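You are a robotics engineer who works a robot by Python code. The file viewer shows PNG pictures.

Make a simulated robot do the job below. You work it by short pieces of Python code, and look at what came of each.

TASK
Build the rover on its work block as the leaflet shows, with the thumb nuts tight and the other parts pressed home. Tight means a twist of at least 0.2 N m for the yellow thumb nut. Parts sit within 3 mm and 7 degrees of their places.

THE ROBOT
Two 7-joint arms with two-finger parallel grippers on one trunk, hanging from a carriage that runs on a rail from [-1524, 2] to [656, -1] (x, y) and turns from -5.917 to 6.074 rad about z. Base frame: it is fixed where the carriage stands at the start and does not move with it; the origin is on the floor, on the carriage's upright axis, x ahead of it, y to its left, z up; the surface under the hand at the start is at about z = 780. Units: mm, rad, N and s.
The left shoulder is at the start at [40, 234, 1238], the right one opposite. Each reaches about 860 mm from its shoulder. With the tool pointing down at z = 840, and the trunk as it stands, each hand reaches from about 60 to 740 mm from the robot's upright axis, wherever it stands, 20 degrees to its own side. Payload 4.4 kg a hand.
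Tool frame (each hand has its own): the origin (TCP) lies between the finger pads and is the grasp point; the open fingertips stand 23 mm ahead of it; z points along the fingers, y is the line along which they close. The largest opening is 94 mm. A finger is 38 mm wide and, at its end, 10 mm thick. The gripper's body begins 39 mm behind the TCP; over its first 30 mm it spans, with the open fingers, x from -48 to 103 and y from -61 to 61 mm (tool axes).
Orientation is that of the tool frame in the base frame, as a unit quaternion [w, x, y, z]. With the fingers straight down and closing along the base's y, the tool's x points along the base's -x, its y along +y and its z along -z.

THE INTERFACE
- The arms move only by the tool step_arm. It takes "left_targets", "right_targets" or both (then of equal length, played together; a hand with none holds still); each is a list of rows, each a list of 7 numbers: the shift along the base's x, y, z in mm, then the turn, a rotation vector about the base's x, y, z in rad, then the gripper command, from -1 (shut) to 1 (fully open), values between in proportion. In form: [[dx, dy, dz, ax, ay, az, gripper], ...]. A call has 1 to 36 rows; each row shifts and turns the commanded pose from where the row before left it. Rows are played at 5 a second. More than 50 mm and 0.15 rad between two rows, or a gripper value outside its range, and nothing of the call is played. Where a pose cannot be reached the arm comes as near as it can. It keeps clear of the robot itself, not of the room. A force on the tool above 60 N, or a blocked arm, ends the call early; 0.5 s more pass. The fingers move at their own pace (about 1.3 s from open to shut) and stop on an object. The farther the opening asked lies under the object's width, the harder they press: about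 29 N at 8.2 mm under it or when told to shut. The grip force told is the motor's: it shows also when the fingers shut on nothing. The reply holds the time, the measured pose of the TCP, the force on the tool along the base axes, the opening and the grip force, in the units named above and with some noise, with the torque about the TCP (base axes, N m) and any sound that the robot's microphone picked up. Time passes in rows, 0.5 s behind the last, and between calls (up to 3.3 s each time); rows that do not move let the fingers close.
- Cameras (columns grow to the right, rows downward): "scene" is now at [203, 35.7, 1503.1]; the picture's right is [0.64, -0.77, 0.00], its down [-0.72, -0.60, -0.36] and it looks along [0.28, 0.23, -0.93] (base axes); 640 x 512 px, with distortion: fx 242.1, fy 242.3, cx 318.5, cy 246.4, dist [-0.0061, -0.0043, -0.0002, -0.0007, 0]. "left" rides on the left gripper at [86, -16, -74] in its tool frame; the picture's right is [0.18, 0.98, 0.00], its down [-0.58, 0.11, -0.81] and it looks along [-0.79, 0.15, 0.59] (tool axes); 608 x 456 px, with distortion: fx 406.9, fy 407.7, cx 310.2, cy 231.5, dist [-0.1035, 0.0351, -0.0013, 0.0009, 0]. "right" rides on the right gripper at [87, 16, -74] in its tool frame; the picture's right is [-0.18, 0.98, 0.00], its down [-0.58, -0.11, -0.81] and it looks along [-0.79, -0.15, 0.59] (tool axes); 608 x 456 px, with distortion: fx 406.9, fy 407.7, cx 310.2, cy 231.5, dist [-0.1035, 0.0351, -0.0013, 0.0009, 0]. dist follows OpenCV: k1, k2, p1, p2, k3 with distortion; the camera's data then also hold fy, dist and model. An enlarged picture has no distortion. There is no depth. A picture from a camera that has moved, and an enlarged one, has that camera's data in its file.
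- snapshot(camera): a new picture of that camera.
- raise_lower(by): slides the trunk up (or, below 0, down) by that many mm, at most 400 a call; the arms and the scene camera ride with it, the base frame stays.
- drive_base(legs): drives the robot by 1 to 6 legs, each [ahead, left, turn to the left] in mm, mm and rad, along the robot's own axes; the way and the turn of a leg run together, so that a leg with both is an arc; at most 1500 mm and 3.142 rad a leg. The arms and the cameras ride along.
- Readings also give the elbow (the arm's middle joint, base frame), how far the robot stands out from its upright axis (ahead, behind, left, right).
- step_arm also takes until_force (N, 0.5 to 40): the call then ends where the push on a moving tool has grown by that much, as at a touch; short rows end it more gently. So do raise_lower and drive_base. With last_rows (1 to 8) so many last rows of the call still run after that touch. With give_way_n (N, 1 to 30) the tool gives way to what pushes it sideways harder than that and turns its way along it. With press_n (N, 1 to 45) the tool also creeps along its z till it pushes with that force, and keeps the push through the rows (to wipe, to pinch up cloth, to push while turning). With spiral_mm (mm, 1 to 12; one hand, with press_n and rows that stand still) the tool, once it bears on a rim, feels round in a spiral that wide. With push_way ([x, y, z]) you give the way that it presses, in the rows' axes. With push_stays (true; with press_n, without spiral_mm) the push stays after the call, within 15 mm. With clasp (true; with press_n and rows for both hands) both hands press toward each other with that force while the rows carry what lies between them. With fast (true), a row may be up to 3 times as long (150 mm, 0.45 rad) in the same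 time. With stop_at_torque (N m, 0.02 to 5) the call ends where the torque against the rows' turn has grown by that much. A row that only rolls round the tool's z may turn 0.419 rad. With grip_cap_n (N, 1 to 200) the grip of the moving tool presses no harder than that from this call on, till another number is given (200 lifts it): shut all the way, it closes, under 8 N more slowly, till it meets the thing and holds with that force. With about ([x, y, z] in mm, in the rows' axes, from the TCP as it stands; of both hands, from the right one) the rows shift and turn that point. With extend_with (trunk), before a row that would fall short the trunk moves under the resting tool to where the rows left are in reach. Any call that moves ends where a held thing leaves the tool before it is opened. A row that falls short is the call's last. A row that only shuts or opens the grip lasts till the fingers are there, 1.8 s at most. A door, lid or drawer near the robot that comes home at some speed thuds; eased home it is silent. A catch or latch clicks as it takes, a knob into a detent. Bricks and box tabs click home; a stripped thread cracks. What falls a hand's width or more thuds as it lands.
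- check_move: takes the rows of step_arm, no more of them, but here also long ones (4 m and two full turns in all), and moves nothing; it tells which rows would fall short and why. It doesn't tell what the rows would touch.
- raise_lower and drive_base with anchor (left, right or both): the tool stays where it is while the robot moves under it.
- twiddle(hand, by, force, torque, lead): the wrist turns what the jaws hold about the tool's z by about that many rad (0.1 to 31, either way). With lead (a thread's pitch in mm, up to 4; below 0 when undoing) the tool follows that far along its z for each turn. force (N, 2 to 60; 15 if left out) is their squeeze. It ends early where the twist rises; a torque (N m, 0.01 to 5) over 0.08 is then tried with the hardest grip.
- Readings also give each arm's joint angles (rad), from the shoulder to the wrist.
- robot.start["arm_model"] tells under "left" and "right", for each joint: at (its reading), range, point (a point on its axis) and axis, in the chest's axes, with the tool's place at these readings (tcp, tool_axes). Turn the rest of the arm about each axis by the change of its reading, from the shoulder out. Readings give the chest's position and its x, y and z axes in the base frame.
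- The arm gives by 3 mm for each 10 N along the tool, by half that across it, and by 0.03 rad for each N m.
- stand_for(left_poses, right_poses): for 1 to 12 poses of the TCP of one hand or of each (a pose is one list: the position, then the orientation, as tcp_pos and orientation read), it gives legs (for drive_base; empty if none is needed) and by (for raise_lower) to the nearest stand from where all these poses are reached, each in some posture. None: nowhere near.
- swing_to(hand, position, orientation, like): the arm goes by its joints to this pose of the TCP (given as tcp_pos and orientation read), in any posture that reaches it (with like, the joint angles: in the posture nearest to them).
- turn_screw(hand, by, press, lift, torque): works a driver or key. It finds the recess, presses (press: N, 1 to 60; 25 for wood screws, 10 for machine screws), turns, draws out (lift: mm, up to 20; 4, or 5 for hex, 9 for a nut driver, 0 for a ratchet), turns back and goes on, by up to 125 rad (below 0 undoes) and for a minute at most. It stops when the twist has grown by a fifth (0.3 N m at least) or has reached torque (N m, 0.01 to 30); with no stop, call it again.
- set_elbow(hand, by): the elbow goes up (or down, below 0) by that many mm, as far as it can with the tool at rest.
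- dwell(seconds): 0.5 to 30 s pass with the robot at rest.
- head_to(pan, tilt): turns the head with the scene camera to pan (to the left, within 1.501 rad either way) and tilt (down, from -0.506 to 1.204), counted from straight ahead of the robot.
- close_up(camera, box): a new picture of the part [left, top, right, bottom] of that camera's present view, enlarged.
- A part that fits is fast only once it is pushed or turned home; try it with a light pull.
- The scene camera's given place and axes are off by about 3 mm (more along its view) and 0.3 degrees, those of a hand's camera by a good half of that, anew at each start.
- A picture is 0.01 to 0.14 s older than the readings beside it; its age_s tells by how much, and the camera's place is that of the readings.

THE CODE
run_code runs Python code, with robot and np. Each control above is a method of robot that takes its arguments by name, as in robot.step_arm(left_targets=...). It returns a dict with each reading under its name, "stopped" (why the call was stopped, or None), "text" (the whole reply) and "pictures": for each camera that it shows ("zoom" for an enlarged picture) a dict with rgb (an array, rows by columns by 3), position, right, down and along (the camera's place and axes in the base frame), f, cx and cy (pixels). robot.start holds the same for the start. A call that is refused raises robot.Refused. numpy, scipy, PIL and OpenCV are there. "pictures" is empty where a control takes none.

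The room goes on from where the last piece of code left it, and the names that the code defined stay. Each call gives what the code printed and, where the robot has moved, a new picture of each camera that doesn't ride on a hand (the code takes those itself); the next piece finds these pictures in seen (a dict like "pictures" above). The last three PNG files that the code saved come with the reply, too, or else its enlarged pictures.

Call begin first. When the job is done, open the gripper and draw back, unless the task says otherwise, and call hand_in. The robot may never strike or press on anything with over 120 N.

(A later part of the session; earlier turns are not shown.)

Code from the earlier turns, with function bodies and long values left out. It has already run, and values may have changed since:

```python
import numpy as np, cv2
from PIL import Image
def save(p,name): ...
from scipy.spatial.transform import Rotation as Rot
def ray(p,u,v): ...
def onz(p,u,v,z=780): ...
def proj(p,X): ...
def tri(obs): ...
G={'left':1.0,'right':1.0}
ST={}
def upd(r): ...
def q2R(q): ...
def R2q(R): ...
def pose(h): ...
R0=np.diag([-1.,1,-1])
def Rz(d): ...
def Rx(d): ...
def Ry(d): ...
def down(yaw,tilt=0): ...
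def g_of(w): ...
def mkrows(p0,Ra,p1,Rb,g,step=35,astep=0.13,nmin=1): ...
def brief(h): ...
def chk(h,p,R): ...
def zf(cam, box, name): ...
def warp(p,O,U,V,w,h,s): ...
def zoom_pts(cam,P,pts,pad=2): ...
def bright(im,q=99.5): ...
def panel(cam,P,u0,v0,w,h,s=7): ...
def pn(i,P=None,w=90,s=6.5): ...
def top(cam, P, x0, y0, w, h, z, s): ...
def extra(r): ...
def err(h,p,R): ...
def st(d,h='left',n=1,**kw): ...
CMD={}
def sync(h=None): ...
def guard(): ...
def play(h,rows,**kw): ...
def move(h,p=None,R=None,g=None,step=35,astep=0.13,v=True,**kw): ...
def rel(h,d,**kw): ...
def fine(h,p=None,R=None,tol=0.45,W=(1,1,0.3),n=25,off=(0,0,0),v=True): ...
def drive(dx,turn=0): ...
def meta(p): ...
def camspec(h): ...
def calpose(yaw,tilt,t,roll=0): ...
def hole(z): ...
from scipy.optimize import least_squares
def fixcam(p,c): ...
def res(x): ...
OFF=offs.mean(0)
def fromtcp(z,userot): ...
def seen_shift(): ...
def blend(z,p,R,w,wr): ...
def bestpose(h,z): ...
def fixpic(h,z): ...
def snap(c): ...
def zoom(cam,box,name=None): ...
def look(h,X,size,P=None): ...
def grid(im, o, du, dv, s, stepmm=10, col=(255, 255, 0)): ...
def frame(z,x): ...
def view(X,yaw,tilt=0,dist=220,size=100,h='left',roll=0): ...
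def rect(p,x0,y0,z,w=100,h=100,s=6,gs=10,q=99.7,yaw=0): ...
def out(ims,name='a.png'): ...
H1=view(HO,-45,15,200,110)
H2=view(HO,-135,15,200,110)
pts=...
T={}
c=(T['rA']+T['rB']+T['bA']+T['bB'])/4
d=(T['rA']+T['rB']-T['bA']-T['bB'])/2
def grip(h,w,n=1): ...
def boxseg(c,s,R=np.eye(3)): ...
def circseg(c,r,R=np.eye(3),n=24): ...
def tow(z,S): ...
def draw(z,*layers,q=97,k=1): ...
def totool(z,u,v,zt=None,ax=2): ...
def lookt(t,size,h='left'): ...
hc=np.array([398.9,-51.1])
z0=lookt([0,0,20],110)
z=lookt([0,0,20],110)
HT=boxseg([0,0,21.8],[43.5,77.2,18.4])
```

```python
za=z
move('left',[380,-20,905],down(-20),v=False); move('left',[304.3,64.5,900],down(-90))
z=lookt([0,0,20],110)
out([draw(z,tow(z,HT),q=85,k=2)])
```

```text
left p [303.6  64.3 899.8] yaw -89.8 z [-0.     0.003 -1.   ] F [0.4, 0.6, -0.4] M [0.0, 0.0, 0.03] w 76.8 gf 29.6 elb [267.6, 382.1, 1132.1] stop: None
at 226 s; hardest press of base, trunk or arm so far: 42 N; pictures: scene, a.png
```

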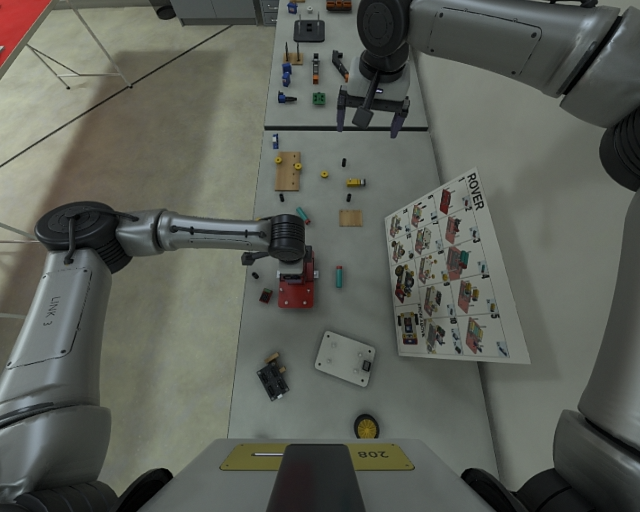

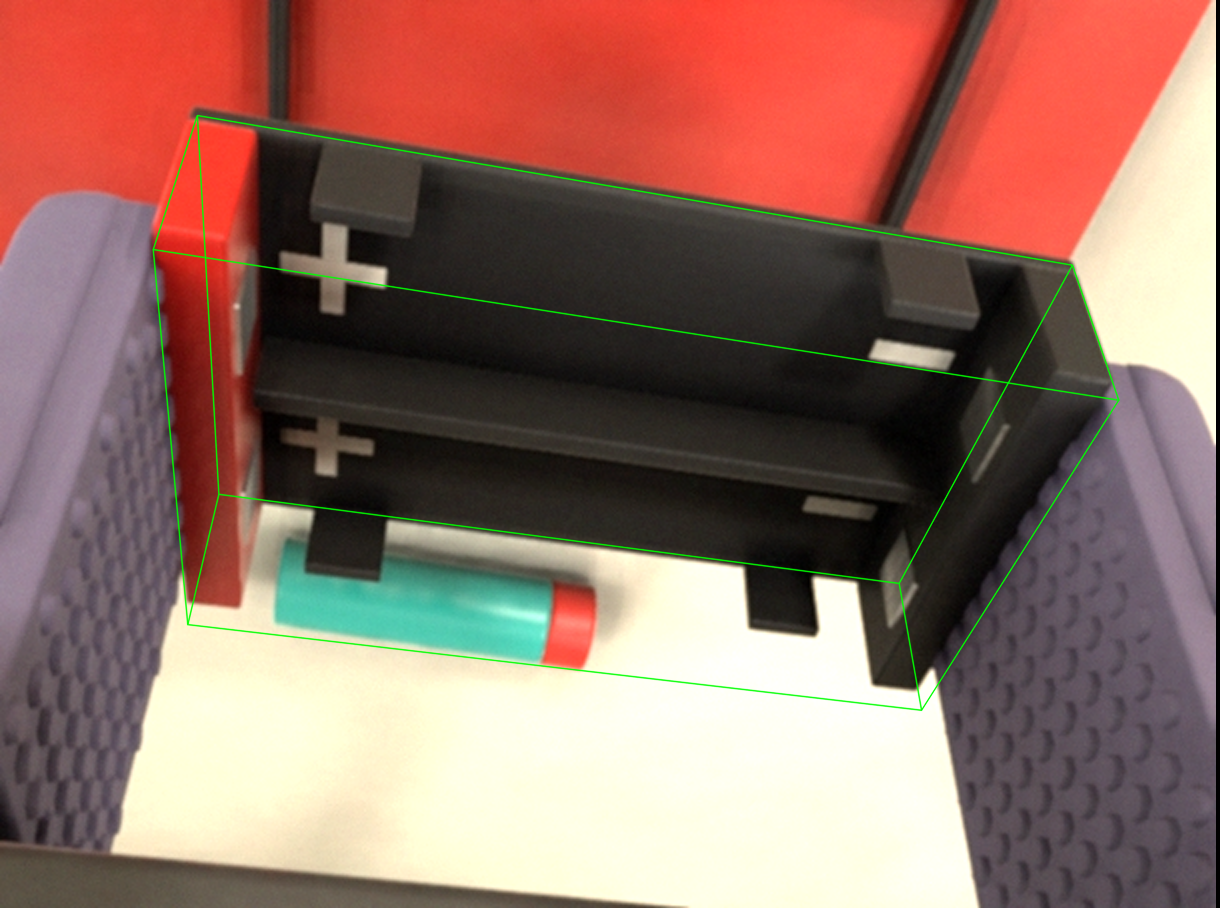

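```python
def pnp(z,M,uv,t0,Rp=np.eye(3),k=1,prior=(3,3,3,0.05,0.05,0.05),tool=True):
    M=np.array(M,float); uv=(np.array(uv,float)+0.5)/k-0.5
    def W(x):
        X=(Rot.from_rotvec(x[3:]).as_matrix()@Rp@M.T).T+np.array(t0)+x[:3]
        return (z['Rt']@X.T).T+z['tcp'] if tool else X
    def f(x): return np.r_[(proj(z,W(x))-uv).ravel()/1.0,x/np.array(prior)]
    s=least_squares(f,np.zeros(6),x_scale=[1,1,1,.01,.01,.01])
    print('pnp t',np.array(t0)+s.x[:3],'rot deg',np.degrees(s.x[3:]).round(2),'rms px %.2f'%s.fun[:-6].std())
    return np.array(t0)+s.x[:3],Rot.from_rotvec(s.x[3:]).as_matrix()@Rp
a,b,c_=21.75,38.5,33.7
t,Rp=pnp(z,[(a,-b,-9.2),(a,-c_,-9.2),(-a,-b,-9.2),(-a,-c_,-9.2),(a,-b,9.2),(a,b,9.2),(a,b,-9.2),(a,c_,-9.2),(-a,b,-9.2),(-a,c_,-9.2)],
 [(158,228),(228,236),(188,602),(240,606),(193,108),(1073,260),(1112,385),(1060,375),(917,690),(873,684)],[0,0,22],k=2)
```

```text
pnp t [ 0.292 -0.103 23.868] rot deg [-0.11  0.73  0.24] rms px 2.26
at 226 s; hardest press of base, trunk or arm so far: 42 N; pictures: none, as the robot has not moved
```

```python
def rectseg(x0,x1,y0,y1,z): 
    P=[np.array(p,float) for p in[(x0,y0,z),(x1,y0,z),(x1,y1,z),(x0,y1,z)]]; return list(zip(P,P[1:]+P[:1]))
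CX,CY=304.2,64.5
FR=rectseg(CX-41.6,CX+41.6,CY-24.5,CY+24.5,813)+rectseg(273.3,344.1,CY+25.2,CY+49.5,816)+rectseg(273.3,344.1,CY-25.2,CY-49.5,816)
move('left',[CX,CY-0.3,851],step=10)
z=lookt([0,0,28],125); HT=boxseg(t,[43.5,77,18.4],Rp)
out([draw(z,FR,tow(z,HT),q=85,k=2)])
```

```text
left p [305.   64.  851.1] yaw -90.3 z [ 0.     0.003 -1.   ] F [0.1, 0.1, 0.4] M [-0.01, -0.01, 0.0] w 76.8 gf 29.0 elb [258.4, 373.3, 1105.0] stop: None
at 228 s; hardest press of base, trunk or arm so far: 42 N; pictures: scene, a.png
```

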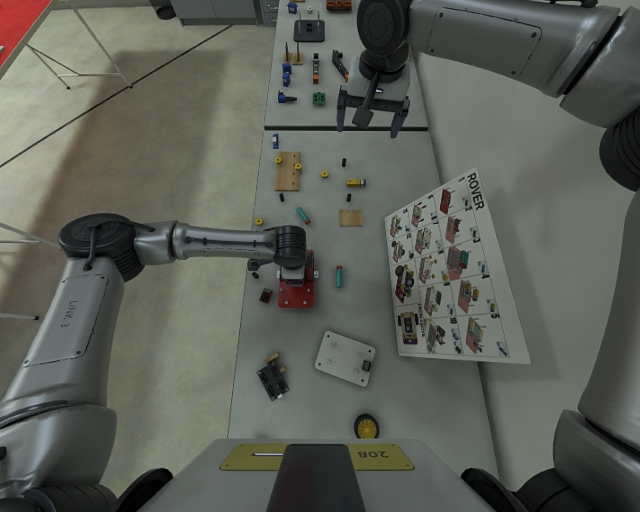

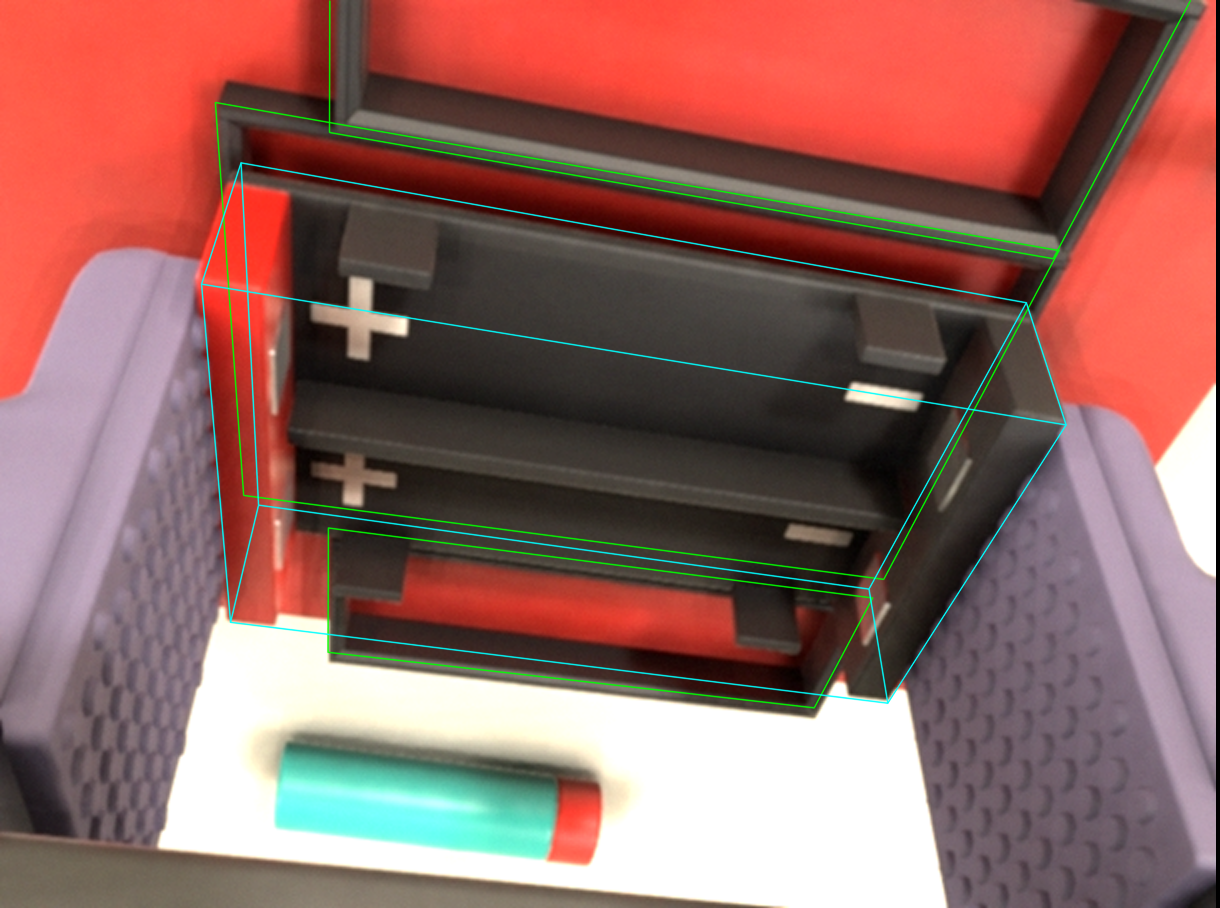

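```python
def lower(h,dz,F=5,step=1.0,d=(0,0,-1)):
    n=int(np.ceil(dz/step)); d=np.array(d,float)
    r=play(h,[[*(d*dz/n),0,0,0,G[h]]]*n,until_force=F); brief(h); return r
def press(h,N,n=8,**kw):
    r=play(h,[[0,0,0,0,0,0,G[h]]]*n,press_n=N,**kw); brief(h); return r
rel('left',[0.3,-0.2,0])
lower('left',14,6)
```

```text
left p [305.2  63.6 850.1] yaw -90.3 z [ 0.     0.003 -1.   ] F [0.4, 0.5, -0.7] M [-0.05, 0.01, 0.02] w 76.8 gf 29.2 elb [258.4, 373.3, 1105.0] stop: None
  >> stopped in row 7 (left hand): the force on the tool changed by as much as was asked; the commanded pose now lies on the row's line, as far along as the tool got
left p [305.1  62.7 847.4] yaw -90.3 z [ 0.     0.003 -1.   ] F [0.3, 0.1, 1.7] M [-0.07, -0.05, -0.02] w 76.8 gf 28.8 elb [258.2, 373.7, 1102.2] stop: stopped in row 7 (left hand): the force on the tool changed by as much as was asked; the commanded pose now lies on the row's line, as far along as the tool got
at 230 s; hardest press of base, trunk or arm so far: 42 N; pictures: scene
```

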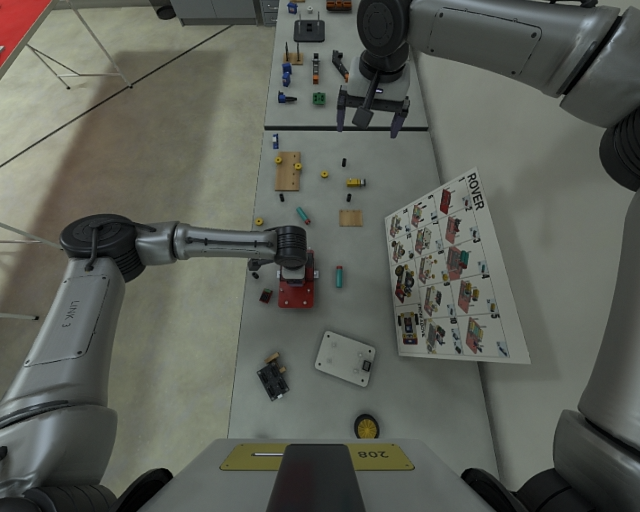

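```python
def play(h,rows,**kw):
    r=None; ch=36 if (h=='left' or kw) else 3
    for i in range(0,len(rows),ch):
        rr=[[float(x) for x in row] for row in rows[i:i+ch]]
        pb=pose(h)[0]; c=CMD[h]; pc=c['p'].copy(); Rc=c['R'].copy()
        r=upd(robot.step_arm(**{h+'_targets':rr},**kw)); extra(r)
        dist=0
        for row in rr:
            c['p']=c['p']+np.array(row[:3]); c['R']=Rot.from_rotvec(row[3:6]).as_matrix()@c['R']; dist+=np.linalg.norm(row[:3])
        p,R=pose(h); F=np.linalg.norm(ST[h+'_wrist_force'])
        special=any(k in kw for k in('give_way_n','about','spiral_mm'))
        if r['stopped'] and "on the row's line" in r['stopped'] and np.linalg.norm(c['R']-Rc)<0.02 and dist>0:
            d=c['p']-pc; d/=np.linalg.norm(d); c['p']=pc+d*((p-pc)@d); c['R']=Rc; c['var']+=0.1
        elif r['stopped'] or special: sync(h)
        elif 'press_n' in kw:
            d=np.array(kw.get('push_way',c['R'][:,2]),float); d/=np.linalg.norm(d); c['p']=c['p']+d*((p-c['p'])@d); c['var']+=0.3
        elif F<3:
            if np.linalg.norm(p-c['p'])>4: print('  off by',p-c['p']); sync(h)
            elif np.linalg.norm(p-pb)>0.3:
                c['var']+=(0.001*dist)**2+0.004; K=c['var']/(c['var']+0.5); c['p']=c['p']+K*(p-c['p']); c['var']*=1-K
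                c['R']=Rot.from_rotvec(K*Rot.from_matrix(R@c['R'].T).as_rotvec()).as_matrix()@c['R']
        G[h]=rr[-1][6]
        if r['stopped']: break
        if h=='right' and ST['right_elbow'][1]<-352 and i+ch<len(rows): guard()
    return r
def brief(h):
    p,R=pose(h); yaw=np.degrees(np.arctan2(-R[0,1],R[1,1]))
    print(h,'p',np.round(p,1),'cmd',np.round(CMD[h]['p'],1),'yaw %.1f'%yaw,'F',ST[h+'_wrist_force'],'M',ST[h+'_moment'],'w',ST[h+'_width'],'gf',ST[h+'_grip_force'],('elb %s'%ST['right_elbow']) if h=='right' else '')
CMD['left']['p']=np.array([CX+0.3,CY-0.5,847.]); CMD['left']['R']=down(-90); CMD['left']['var']=0.15
press('left',8)
upd(robot.dwell(seconds=1)); brief('left')
```

```text
left p [305.5  62.5 847.1] cmd [304.5  64.  847.1] yaw -90.2 F [-1.6, 1.6, 7.5] M [-0.12, -0.01, -0.05] w 76.8 gf 28.9 
left p [305.6  62.4 847.1] cmd [304.5  64.  847.1] yaw -90.2 F [-0.4, 0.6, 5.9] M [-0.14, 0.02, -0.01] w 76.8 gf 29.2
at 233 s; hardest press of base, trunk or arm so far: 42 N; pictures: scene
```

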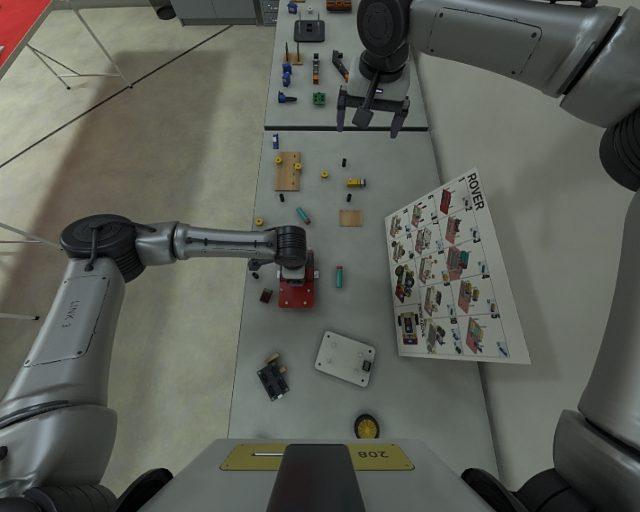

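```python
rel('left',[0,0,3]); rel('left',[-0.4,1.5,0])
lower('left',12,6)
```

```text
left p [305.2  62.7 847.2] cmd [304.8  63.4 848.7] yaw -90.3 F [0.3, -1.0, 2.1] M [-0.04, 0.0, 0.03] w 76.8 gf 29.6 
left p [304.7  64.8 846.3] cmd [304.5  64.9 847.9] yaw -90.3 F [0.2, 0.7, -0.6] M [0.0, -0.02, 0.01] w 76.8 gf 28.9 
  >> heard: snap
  >> stopped in row 8 (left hand): the force on the tool changed by as much as was asked; the commanded pose now lies on the row's line, as far along as the tool got
left p [303.4  64.6 842.4] cmd [304.5  64.9 842.4] yaw -90.2 F [-0.5, 0.3, -0.8] M [-0.03, -0.02, 0.03] w 76.8 gf 29.0
at 236 s; hardest press of base, trunk or arm so far: 42 N; pictures: scene
```

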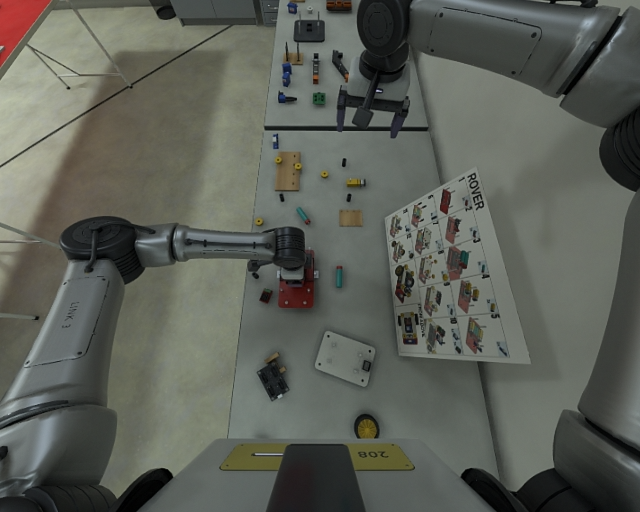

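```python
press('left',20)
lower('left',5,22,step=0.5,d=(0,0,1))
```

```text
left p [303.6  64.5 842.4] cmd [304.5  64.9 842.4] yaw -90.2 F [-5.2, 3.9, 21.1] M [-0.14, 0.08, -0.17] w 76.8 gf 29.0 
left p [304.6  63.6 842.8] cmd [304.5  64.9 847.4] yaw -90.2 F [-2.3, 1.2, 8.2] M [-0.01, 0.02, -0.04] w 76.8 gf 29.2
at 240 s; hardest press of base, trunk or arm so far: 42 N; pictures: scene
```

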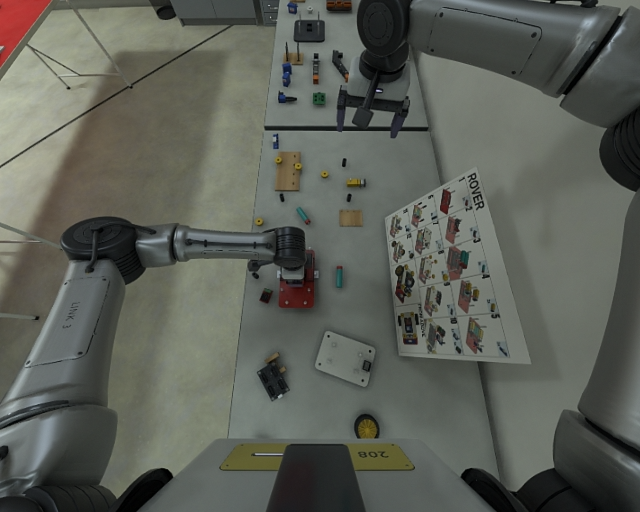

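```python
def force(h,t=0.6):
    upd(robot.dwell(seconds=t)); return np.array(ST[h+'_wrist_force'],float)
def unload(h,keep=0.5,n=5):
    for i in range(n):
        F=force(h); R=CMD[h]['R']; Ft=R.T@F; Ft[2]+=keep
        if np.linalg.norm(Ft)<1.5: break
        d=R@(Ft*np.array([0.1,0.1,0.3])); play(h,[[*d,0,0,0,G[h]]])
    c=CMD[h]; p=pose(h)[0]; d=c['R'][:,2]; c['p']=c['p']+d*((p-c['p'])@d); c['p']=0.5*(c['p']+p); c['var']=0.4; brief(h)
def pulltest(h,mm=1.8):
    d=-CMD[h]['R'][:,2]; play(h,[[*(d*mm/3),0,0,0,G[h]]]*3); F=force(h); print('pull',F,'along',round(float(-F@d),1),pose(h)[0]); play(h,[[*(-d*mm),0,0,0,G[h]]])
unload('left'); pulltest('left')
grip('left',86); rel('left',[0,0,50],step=12)
z=look('left',[CX,CY,815],120); out([draw(z,FR,boxseg([CX,CY,817.2],[77,43.5,18.4]),q=85,k=1.5)])
```

```text
off by [-0.229 -1.469 -7.51 ]
left p [303.5  65.2 841.8] cmd [303.8  64.3 841.8] yaw -90.2 F [0.6, -0.3, -0.5] M [-0.07, 0.0, -0.03] w 76.8 gf 29.6 
pull [ 0.6  0.3 -3.3] along 3.3 [303.3  65.5 843.5]
left p [304.1  64.2 843.4] cmd [303.7  64.6 842.3] yaw -90.3 F [-0.4, 0.4, 0.6] M [0.01, 0.03, -0.01] w 86.1 gf 0.1 
left p [304.3  65.4 893.3] cmd [303.9  64.8 892.5] yaw -90.3 F [-0.2, 0.7, 0.6] M [0.03, 0.02, 0.02] w 86.1 gf 0.1
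at 247 s; hardest press of base, trunk or arm so far: 42 N; pictures: scene, a.png
```

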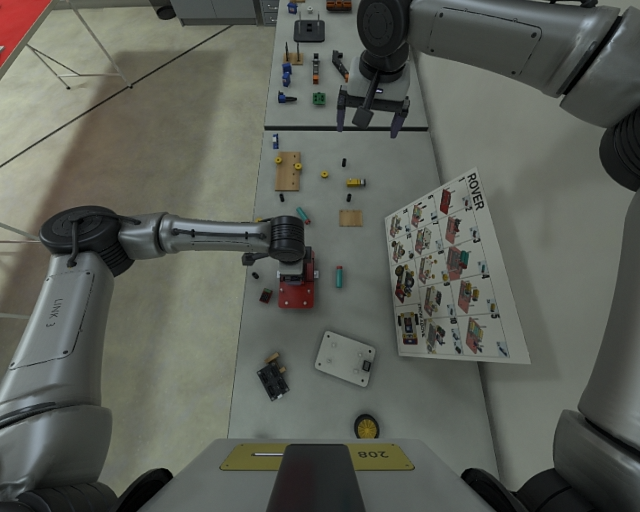

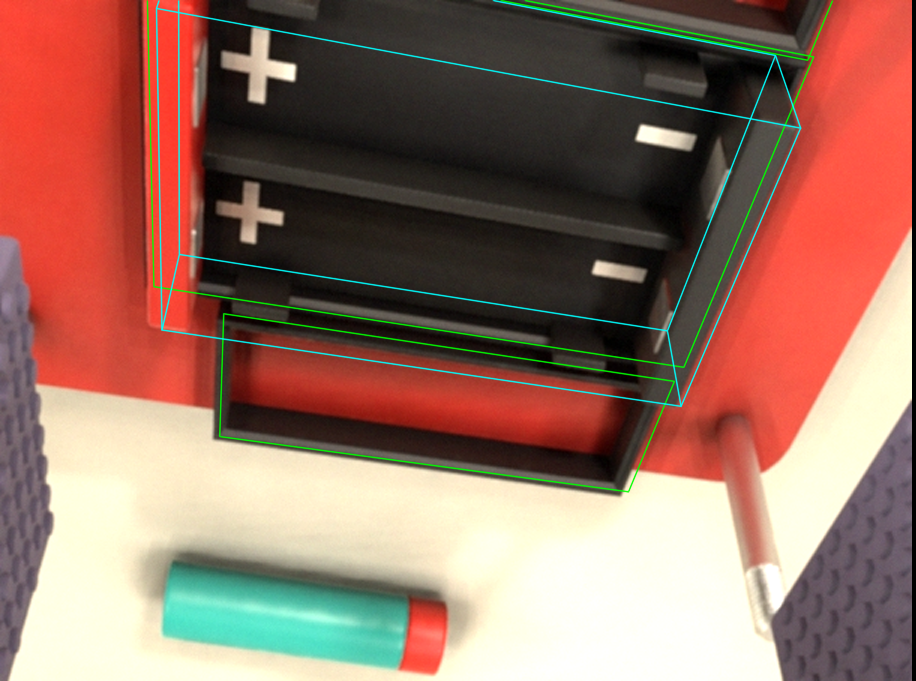

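```python
move('left',[304,64,920],down(-90),g=1.0,v=False)
Hs=view([304,64,820],-90,22,190,100)
B1=view([293,-62,789],-90,22,190,100)
B2=view([505,55,789],-140,20,190,100)
out([rect(Hs,304,64,826.4,60,90,6),rect(B1,293,-62,789.2,40,90,6),rect(B2,505,55,789.2,70,90,6)])
```

```text
at 253 s; hardest press of base, trunk or arm so far: 42 N; pictures: scene, a.png
```

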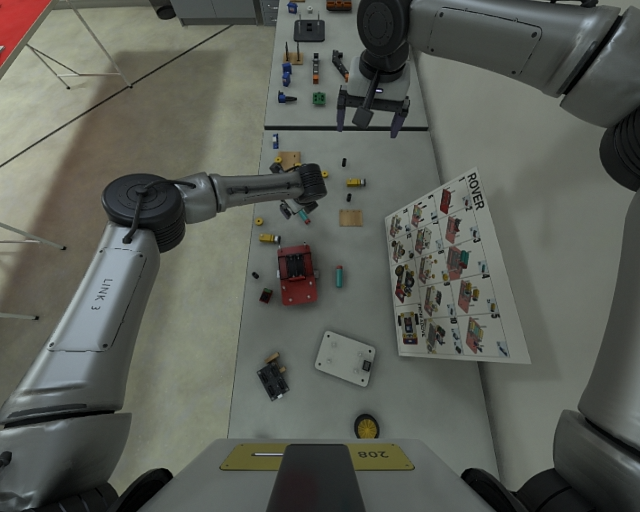

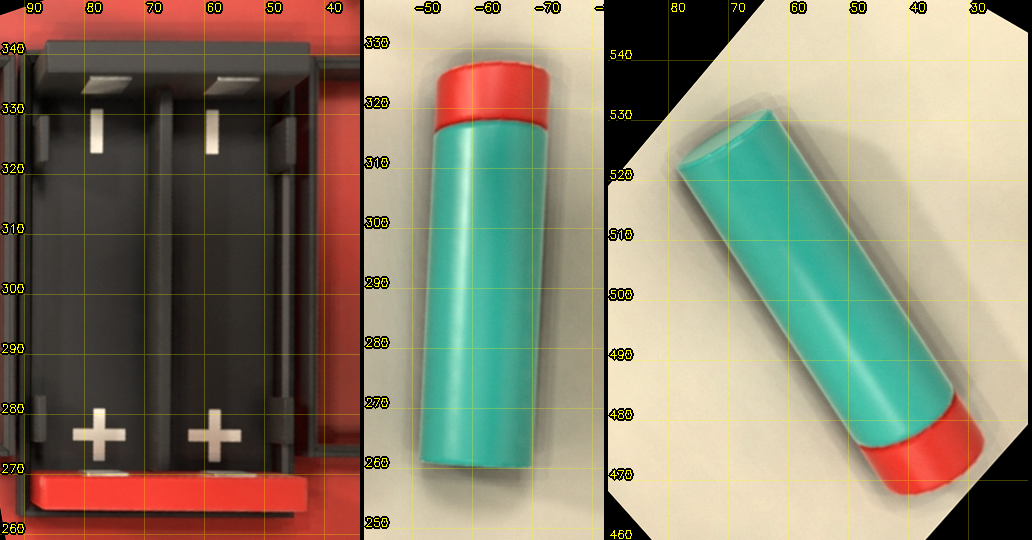

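```python
print(ST['text'])
print(Hs['tcp'],B1['tcp'],B2['tcp'])
rel('left',[0,0,90])
P=snap('scene')
z=look('scene',[290,64,808],260,P); save(z,'b.png')
out([rect(z,290,64,808,180,210,4)])
```

```text
time_s: 253.0
left_tcp_pos: [501.2, 61.6, 869.2]
left_orientation: [-0.061, 0.925, 0.34, 0.162]
left_wrist_force: [-0.3, 0.1, 0.6]
left_moment: [0.04, 0.0, 0.01]
left_width: 93.9
left_grip_force: 0.0
left_joint angles: [1.381, 0.182, -1.927, 1.25, 1.15, -1.253, -1.197]
left_elbow: [299.3, 273.5, 1158.5]
right_tcp_pos: [508.2, -93.9, 1162.2]
right_orientation: [0.001, 0.072, 0.997, 0.004]
right_wrist_force: [-0.3, -1.0, 0.0]
right_moment: [0.04, -0.03, -0.02]
right_width: 93.9
right_grip_force: 0.1
right_joint angles: [1.937, 0.339, -1.95, 1.318, 1.974, -1.419, 1.035]
right_elbow: [281.2, -328.4, 1357.6]
left joints allow a turn about the tool's z of: [1.745, -5.061]
trunk travel left (down, up): [-377.0, 393.0]
robot x, y, heading: [-100.2, -1.0, 0.005]
stands out: [665.0, 94.0, 353.0, 413.0]
chest position: [-102.6, -0.9, 1240.4]
chest axes: [[1.0, 0.006, -0.0002], [-0.006, 1.0, 0.0001], [0.0002, -0.0001, 1.0]]
head pan, tilt: [0.0, 1.201]
hardest press of base, trunk or arm so far: 42 N
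stops so far: 1
[298.523  62.846 900.843] [287.397 -62.745 869.383] [501.637  60.606 869.216]
left p [503.5  60.  959.7] cmd [502.7  60.6 959.7] yaw -140.1 F [0.4, 0.2, 0.2] M [0.02, -0.01, -0.01] w 93.9 gf 0.0
at 255 s; hardest press of base, trunk or arm so far: 42 N; pictures: scene, b.png, a.png
```

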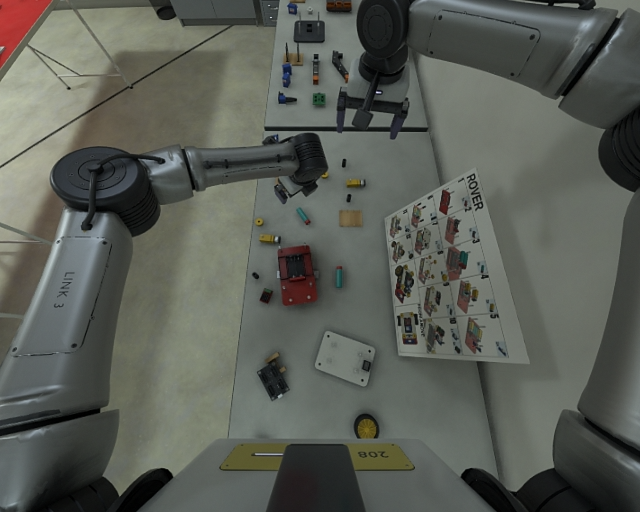

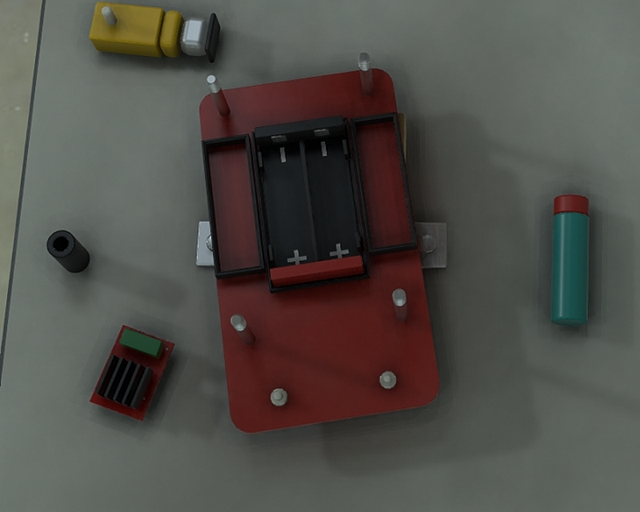

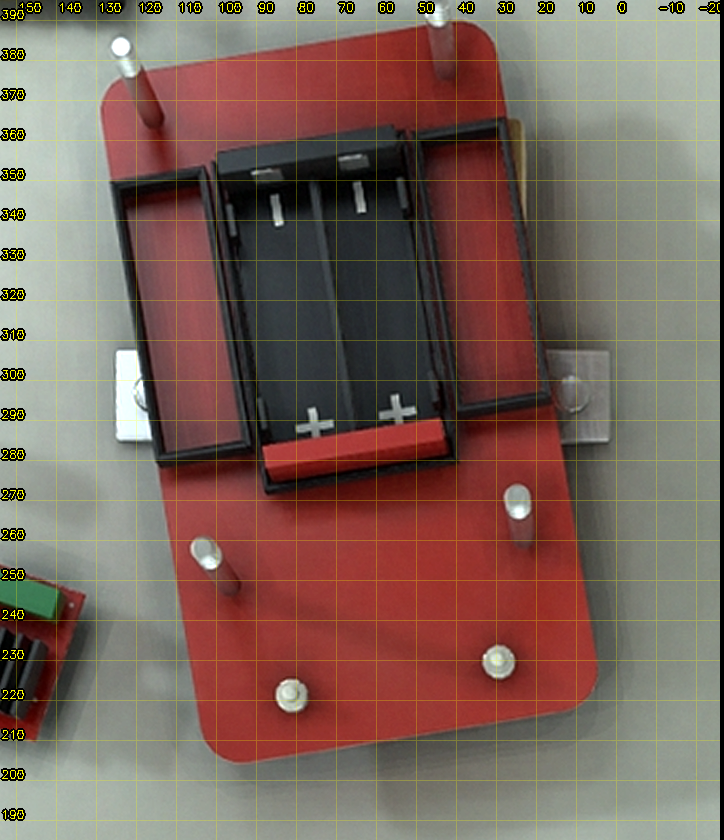

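```python
def handpts(w):
    P=[]
    for s in(-1,1):
        for x in(-19,-9,0,9,19):
            for z,tk in((23,12),(10,12),(0,15),(-15,15),(-31,17)):
                P+= [(x,s*w/2,z),(x,s*(w/2+tk),z)]
    for x in(-27,-13,0,13,27):
        for y in np.linspace(-50,50,9): P+=[(x,y,-39),(x,y,-70),(x,y,-100)]
    for y in np.linspace(-30,30,5): P+=[(-48,y,-47),(-48,y,-85)]
    for y in(-32,-16,0): P+=[(96,y,-65),(114,y,-78),(82,y,-70),(104,y,-97),(60,y,-90),(70,y,-110)]
    for a in np.linspace(0,6.28,8,endpoint=False): P+=[(45*np.cos(a),45*np.sin(a),-120),(60*np.cos(a),60*np.sin(a),-165)]
    return np.array(P,float)
OBS={'rover':(195,395,0,135,857),'table':(-312,900,-430,224,782),'parts':(-300,860,-160,224,817)}
def clear(p,R,w=94,held=None,skip=()):
    P=handpts(w)
    if held is not None: P=np.vstack([P,held])
    X=P@R.T+p; m=(1e9,None)
    for k,(x0,x1,y0,y1,zt) in OBS.items():
        if k in skip: continue
        d=np.max(np.stack([x0-X[:,0],X[:,0]-x1,y0-X[:,1],X[:,1]-y1,X[:,2]-zt]),0).min()
        if d<m[0]: m=(d,k)
    sel=(X[:,0]>60)&(X[:,0]<515)&(X[:,2]<1060)
    if sel.any():
        d=((X[sel,1]+219)*0.82+(X[sel,2]-788)*0.574).min()
        if d<m[0]: m=(d,'leaflet')
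    return m
HELD=None
def pathclear(h,p,R,skip=()):
    c=CMD[h]; rv=Rot.from_matrix(R@c['R'].T).as_rotvec(); m=(1e9,None)
    for s in np.linspace(0,1,30):
        d=clear(c['p']+s*(np.array(p)-c['p']),Rot.from_rotvec(s*rv).as_matrix()@c['R'],ST[h+'_width'],HELD if h=='left' else None,skip)
        if d[0]<m[0]: m=d
    return m
def smove(h,p=None,R=None,skip=(),margin=8,**kw):
    c=CMD[h]; p=c['p'] if p is None else np.array(p,float); R=c['R'] if R is None else R
    m=pathclear(h,p,R,skip)
    if m[0]<margin: raise RuntimeError('clearance %s'%(m,))
    r=move(h,p,R,**kw)
    if r['stopped']: raise RuntimeError(r['stopped'])
    return r
def goto(h,p,R,zs=None,skip=(),via=(),**kw):
    p=np.array(p,float); c=CMD[h]
    if not via and pathclear(h,p,R)[0]>25: return smove(h,p,R,**kw)
    zs=zs or max(935,OBS['rover'][4]+78)
    if c['p'][2]<zs: move(h,[*c['p'][:2],zs],v=False)
    z0=max(c['p'][2],zs); p0=c['p'].copy(); n=len(via)+1; top=np.array([*p[:2],max(zs,p[2])])
    for i,Rv in enumerate(via): smove(h,p0+(top-p0)*(i+1)/n,Rv,v=False)
    smove(h,top,R,v=False)
    return smove(h,p,R,skip=skip,**kw)
def view(X,yaw,tilt=0,dist=220,size=100,h='left',roll=0,ang=38,via=(),skip=()):
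    a=np.radians(ang); t=OFF+dist*np.array([-np.sin(a)*.983,np.sin(a)*.185,np.cos(a)])
    R=Rz(yaw)@Ry(tilt)@Rx(roll)@R0; p=np.array(X,float)-R@t
    goto(h,p,R,via=via,skip=skip,v=False)
    return look(h,X,size)
z=view([300,70,800],-90,-33,300,220,ang=45); brief('left')
Image.fromarray(cv2.resize(bright(z['rgb'][::-1,::-1],97),None,fx=1.8,fy=1.8,interpolation=cv2.INTER_CUBIC)).save('a.png')
```

```text
left p [276.7 248.5 850.9] cmd [277.  248.  850.1] yaw -89.8 F [-0.6, 0.5, -0.7] M [0.03, -0.01, 0.01] w 93.9 gf 0.0
at 259 s; hardest press of base, trunk or arm so far: 42 N; pictures: scene, a.png
```

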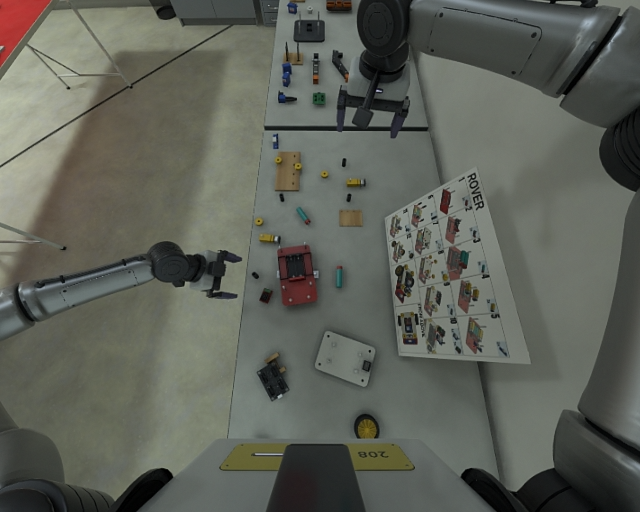

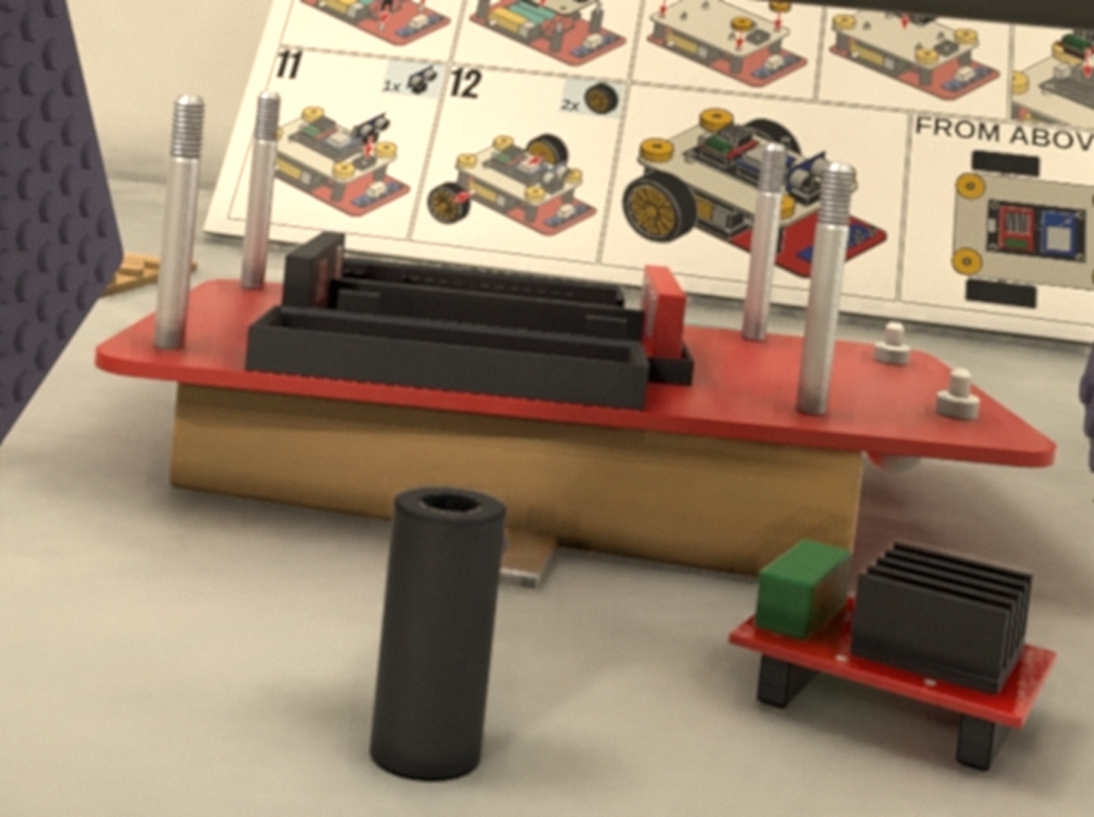

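```python
def chassis(c,yaw):
    # c: centre of the holder frame; returns wire model
    R=Rz(yaw); o=np.array([c[0],c[1],0.])
    S=rectseg(-41.6,41.6,-24.5,24.5,813)+rectseg(-30.9,39.9,25.2,49.5,816)+rectseg(-30.9,39.9,-25.2,-49.5,816)+rectseg(-38.5,38.5,-21.75,21.75,826.4)
    for x in(-62,56):
        for y in(-37,37): S+=[(np.array([x,y,808.]),np.array([x,y,855.5]))]
    for y in(-26,26): S+=[(np.array([-92,y,808.]),np.array([-92,y,817.]))]
    return [(o+R@a,o+R@b) for a,b in S]
goto('left',[314,70,905],down(-80.8),g=g_of(88))
z=snap('left'); z=zoom('left',[100,0,500,300]); out([draw(z,chassis((314,70),9.2),q=85,k=1.6)])
```

```text
left p [315.4  70.4 904.7] cmd [314.3  70.1 904.9] yaw -80.6 F [0.4, 0.6, -1.2] M [-0.02, 0.02, 0.0] w 87.9 gf 0.0
at 263 s; hardest press of base, trunk or arm so far: 42 N; pictures: scene, a.png
```

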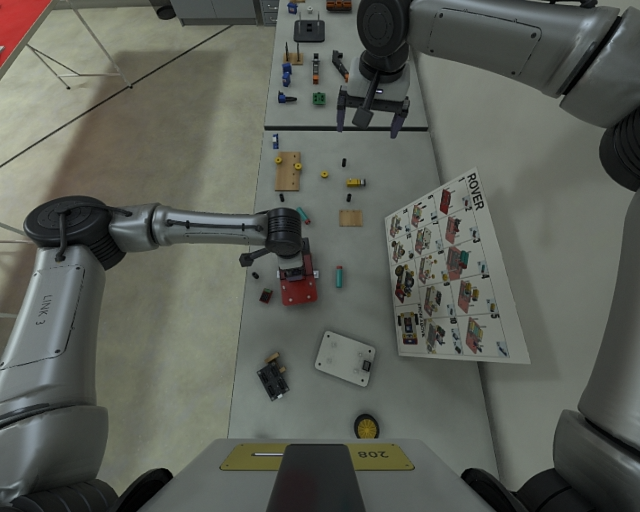

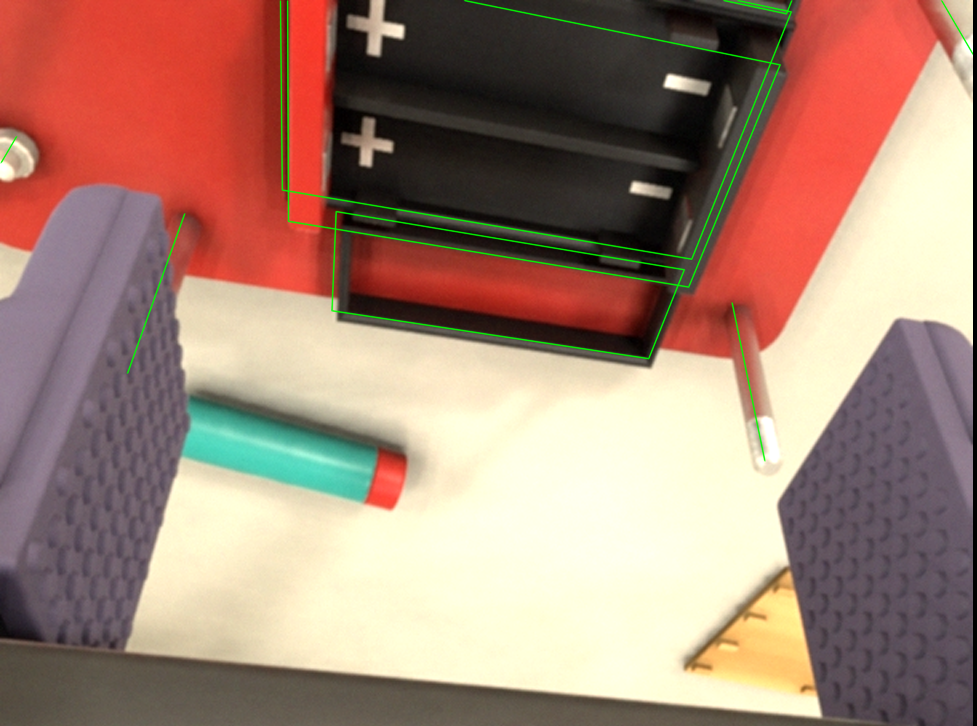

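```python
move('left',[315.3,68.3,905],v=False)
move('left',[315.3,68.3,841],step=4,until_force=4)
grip('left',0)
move('left',[304.3,64.4,841],down(-90.1),step=1,astep=0.015,until_force=10)
unload('left')
grip('left',88); rel('left',[0,0,64],step=12)
Hs=view([304,64,820],-90,10,260,190)
out([draw(Hs,chassis((304.3,64.4),0),q=85,k=1.8)])
```

```text
left p [315.8  67.7 840.9] cmd [315.4  68.2 841. ] yaw -80.6 F [-0.1, 0.6, -0.6] M [-0.02, 0.0, -0.01] w 87.9 gf 0.0 
left p [315.9  68.  841. ] cmd [315.4  68.2 841. ] yaw -81.1 F [0.4, -0.7, -0.5] M [-0.02, -0.01, -0.02] w 76.7 gf 29.2 
left p [305.6  64.9 841. ] cmd [304.5  64.5 841. ] yaw -90.3 F [1.1, 0.1, -0.2] M [-0.04, 0.03, 0.05] w 76.7 gf 28.7 
left p [305.6  64.9 841. ] cmd [305.   64.7 841. ] yaw -90.3 F [0.8, -0.6, -0.2] M [-0.07, 0.0, 0.0] w 76.7 gf 29.0 
left p [305.5  65.  841. ] cmd [305.   64.7 841. ] yaw -90.3 F [-0.5, 0.6, 1.0] M [0.01, -0.01, 0.0] w 88.1 gf 0.0 
left p [304.8  64.6 906.1] cmd [304.9  64.6 905.5] yaw -90.3 F [-0.2, 0.2, 1.2] M [-0.01, -0.02, -0.02] w 88.1 gf 0.1
at 275 s; hardest press of base, trunk or arm so far: 42 N; pictures: scene, a.png
```

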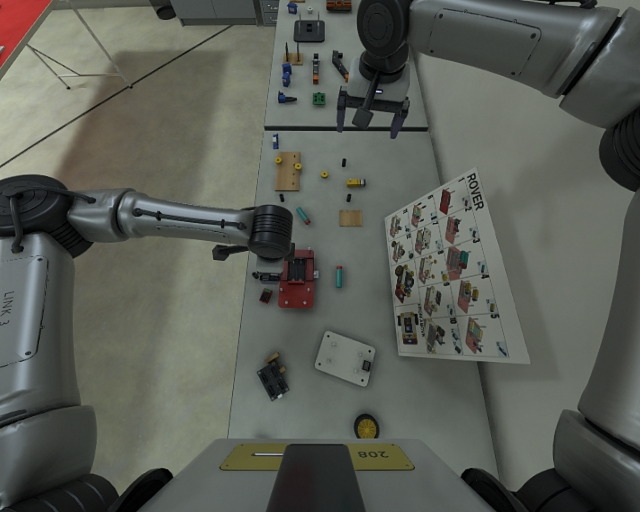

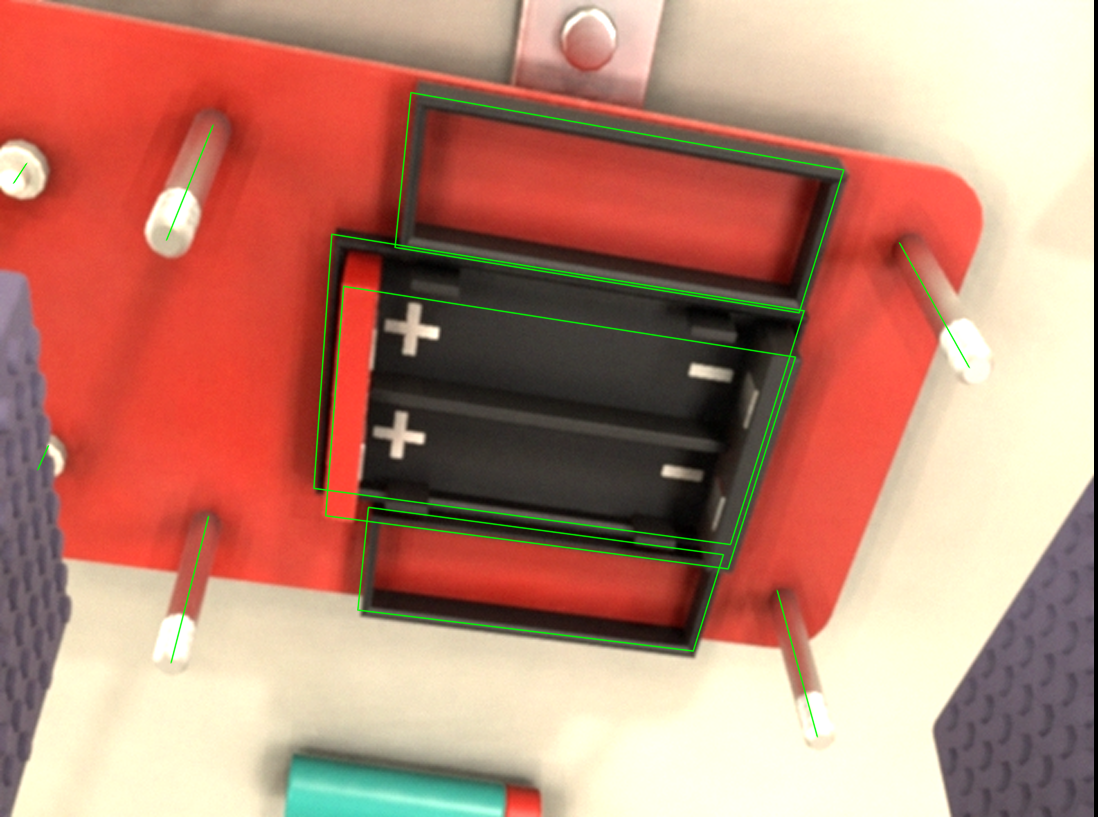

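```python
def cylseg(c,r,L,R=np.eye(3)):
    # axis along local z
    c=np.array(c,float); return circseg(c+R[:,2]*L/2,r,R)+circseg(c-R[:,2]*L/2,r,R)
b1=np.array([293.4,-59.6])
goto('left',[*b1,860],down(-2.5),g=g_of(44))
z=look('left',[*b1,789],90); a=draw(z,cylseg([*b1,789.1],9.1,65,Rz(-2.5)@Ry(90)))
move('left',[*b1,808.5],step=5,until_force=4)
z0=lookt([0,0,20],80)
grip('left',0)
z1=lookt([0,0,20],80)
rel('left',[0,0,10],step=3); rel('left',[0,0,60])
z=lookt([0,0,20],80); BT=cylseg([0,0,19.4],9.1,65,Ry(90))
out([a,draw(z0,tow(z0,BT))],'a.png'); out([draw(z1,tow(z1,BT)),draw(z,tow(z,BT))],'b.png')
```

```text
Traceback (most recent call last):
  File "code49", line 6, in <module>
    goto('left',[*b1,860],down(-2.5),g=g_of(44))
    ~~~~^^^^^^^^^^^^^^^^^^^^^^^^^^^^^^^^^^^^^^^^
  File "code46", line 50, in goto
    return smove(h,p,R,skip=skip,**kw)
  File "code46", line 38, in smove
    if m[0]<margin: raise RuntimeError('clearance %s'%(m,))
                    ^^^^^^^^^^^^^^^^^^^^^^^^^^^^^^^^^^^^^^^
RuntimeError: clearance (np.float64(2.705583184149482), 'rover')
at 278 s; hardest press of base, trunk or arm so far: 42 N; pictures: scene
```

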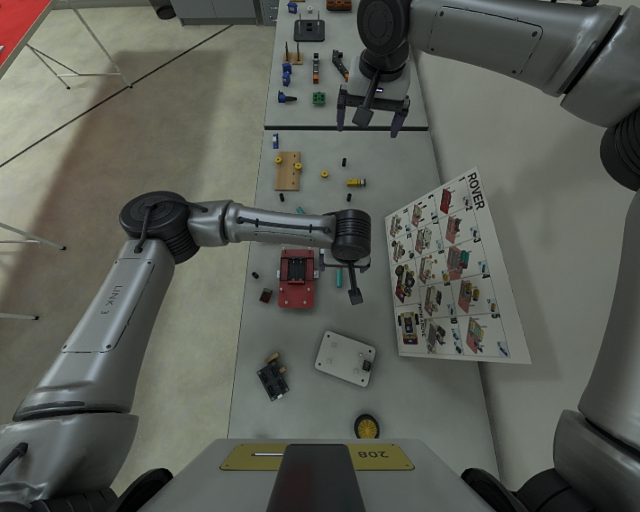

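```python
OBS['rover']=(197,375,13,116,857)
grip('left',44)
smove('left',[*b1,860],down(-2.5))
z=look('left',[*b1,789],90); a=draw(z,cylseg([*b1,789.1],9.1,65,Rz(-2.5)@Ry(90)))
move('left',[*b1,808.5],step=5,until_force=4)
z0=lookt([0,0,20],80)
grip('left',0)
z1=lookt([0,0,20],80)
rel('left',[0,0,10],step=3); rel('left',[0,0,60])
z=lookt([0,0,20],80); BT=cylseg([0,0,19.4],9.1,65,Ry(90))
out([a,draw(z0,tow(z0,BT))],'a.png'); out([draw(z1,tow(z1,BT)),draw(z,tow(z,BT))],'b.png')
```

```text
left p [292.7 -59.9 934.1] cmd [293.1 -59.5 934.6] yaw -2.4 F [0.0, 0.4, 0.0] M [0.03, 0.0, 0.0] w 44.3 gf 0.0 
left p [294.7 -58.7 859.9] cmd [293.7 -59.4 860. ] yaw -2.5 F [0.5, -0.4, -0.2] M [-0.02, 0.01, 0.01] w 44.3 gf 0.0 
left p [292.7 -59.6 808.5] cmd [293.3 -59.6 808.5] yaw -2.5 F [-0.1, -0.2, 0.1] M [0.0, 0.02, 0.01] w 44.3 gf 0.0 
left p [292.8 -59.7 808.6] cmd [293.3 -59.6 808.5] yaw -2.5 F [-0.3, -0.5, 0.1] M [-0.03, 0.01, -0.02] w 16.7 gf 29.1 
left p [294.1 -58.6 818.5] cmd [293.4 -59.4 818.5] yaw -2.5 F [-0.3, 0.2, 0.4] M [-0.03, -0.01, -0.01] w 16.7 gf 29.4 
left p [292.6 -60.7 878.4] cmd [293.3 -59.6 878.5] yaw -2.5 F [0.0, 0.2, -0.6] M [-0.02, 0.02, -0.03] w 16.7 gf 29.5
at 286 s; hardest press of base, trunk or arm so far: 42 N; pictures: scene, a.png, b.png
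```

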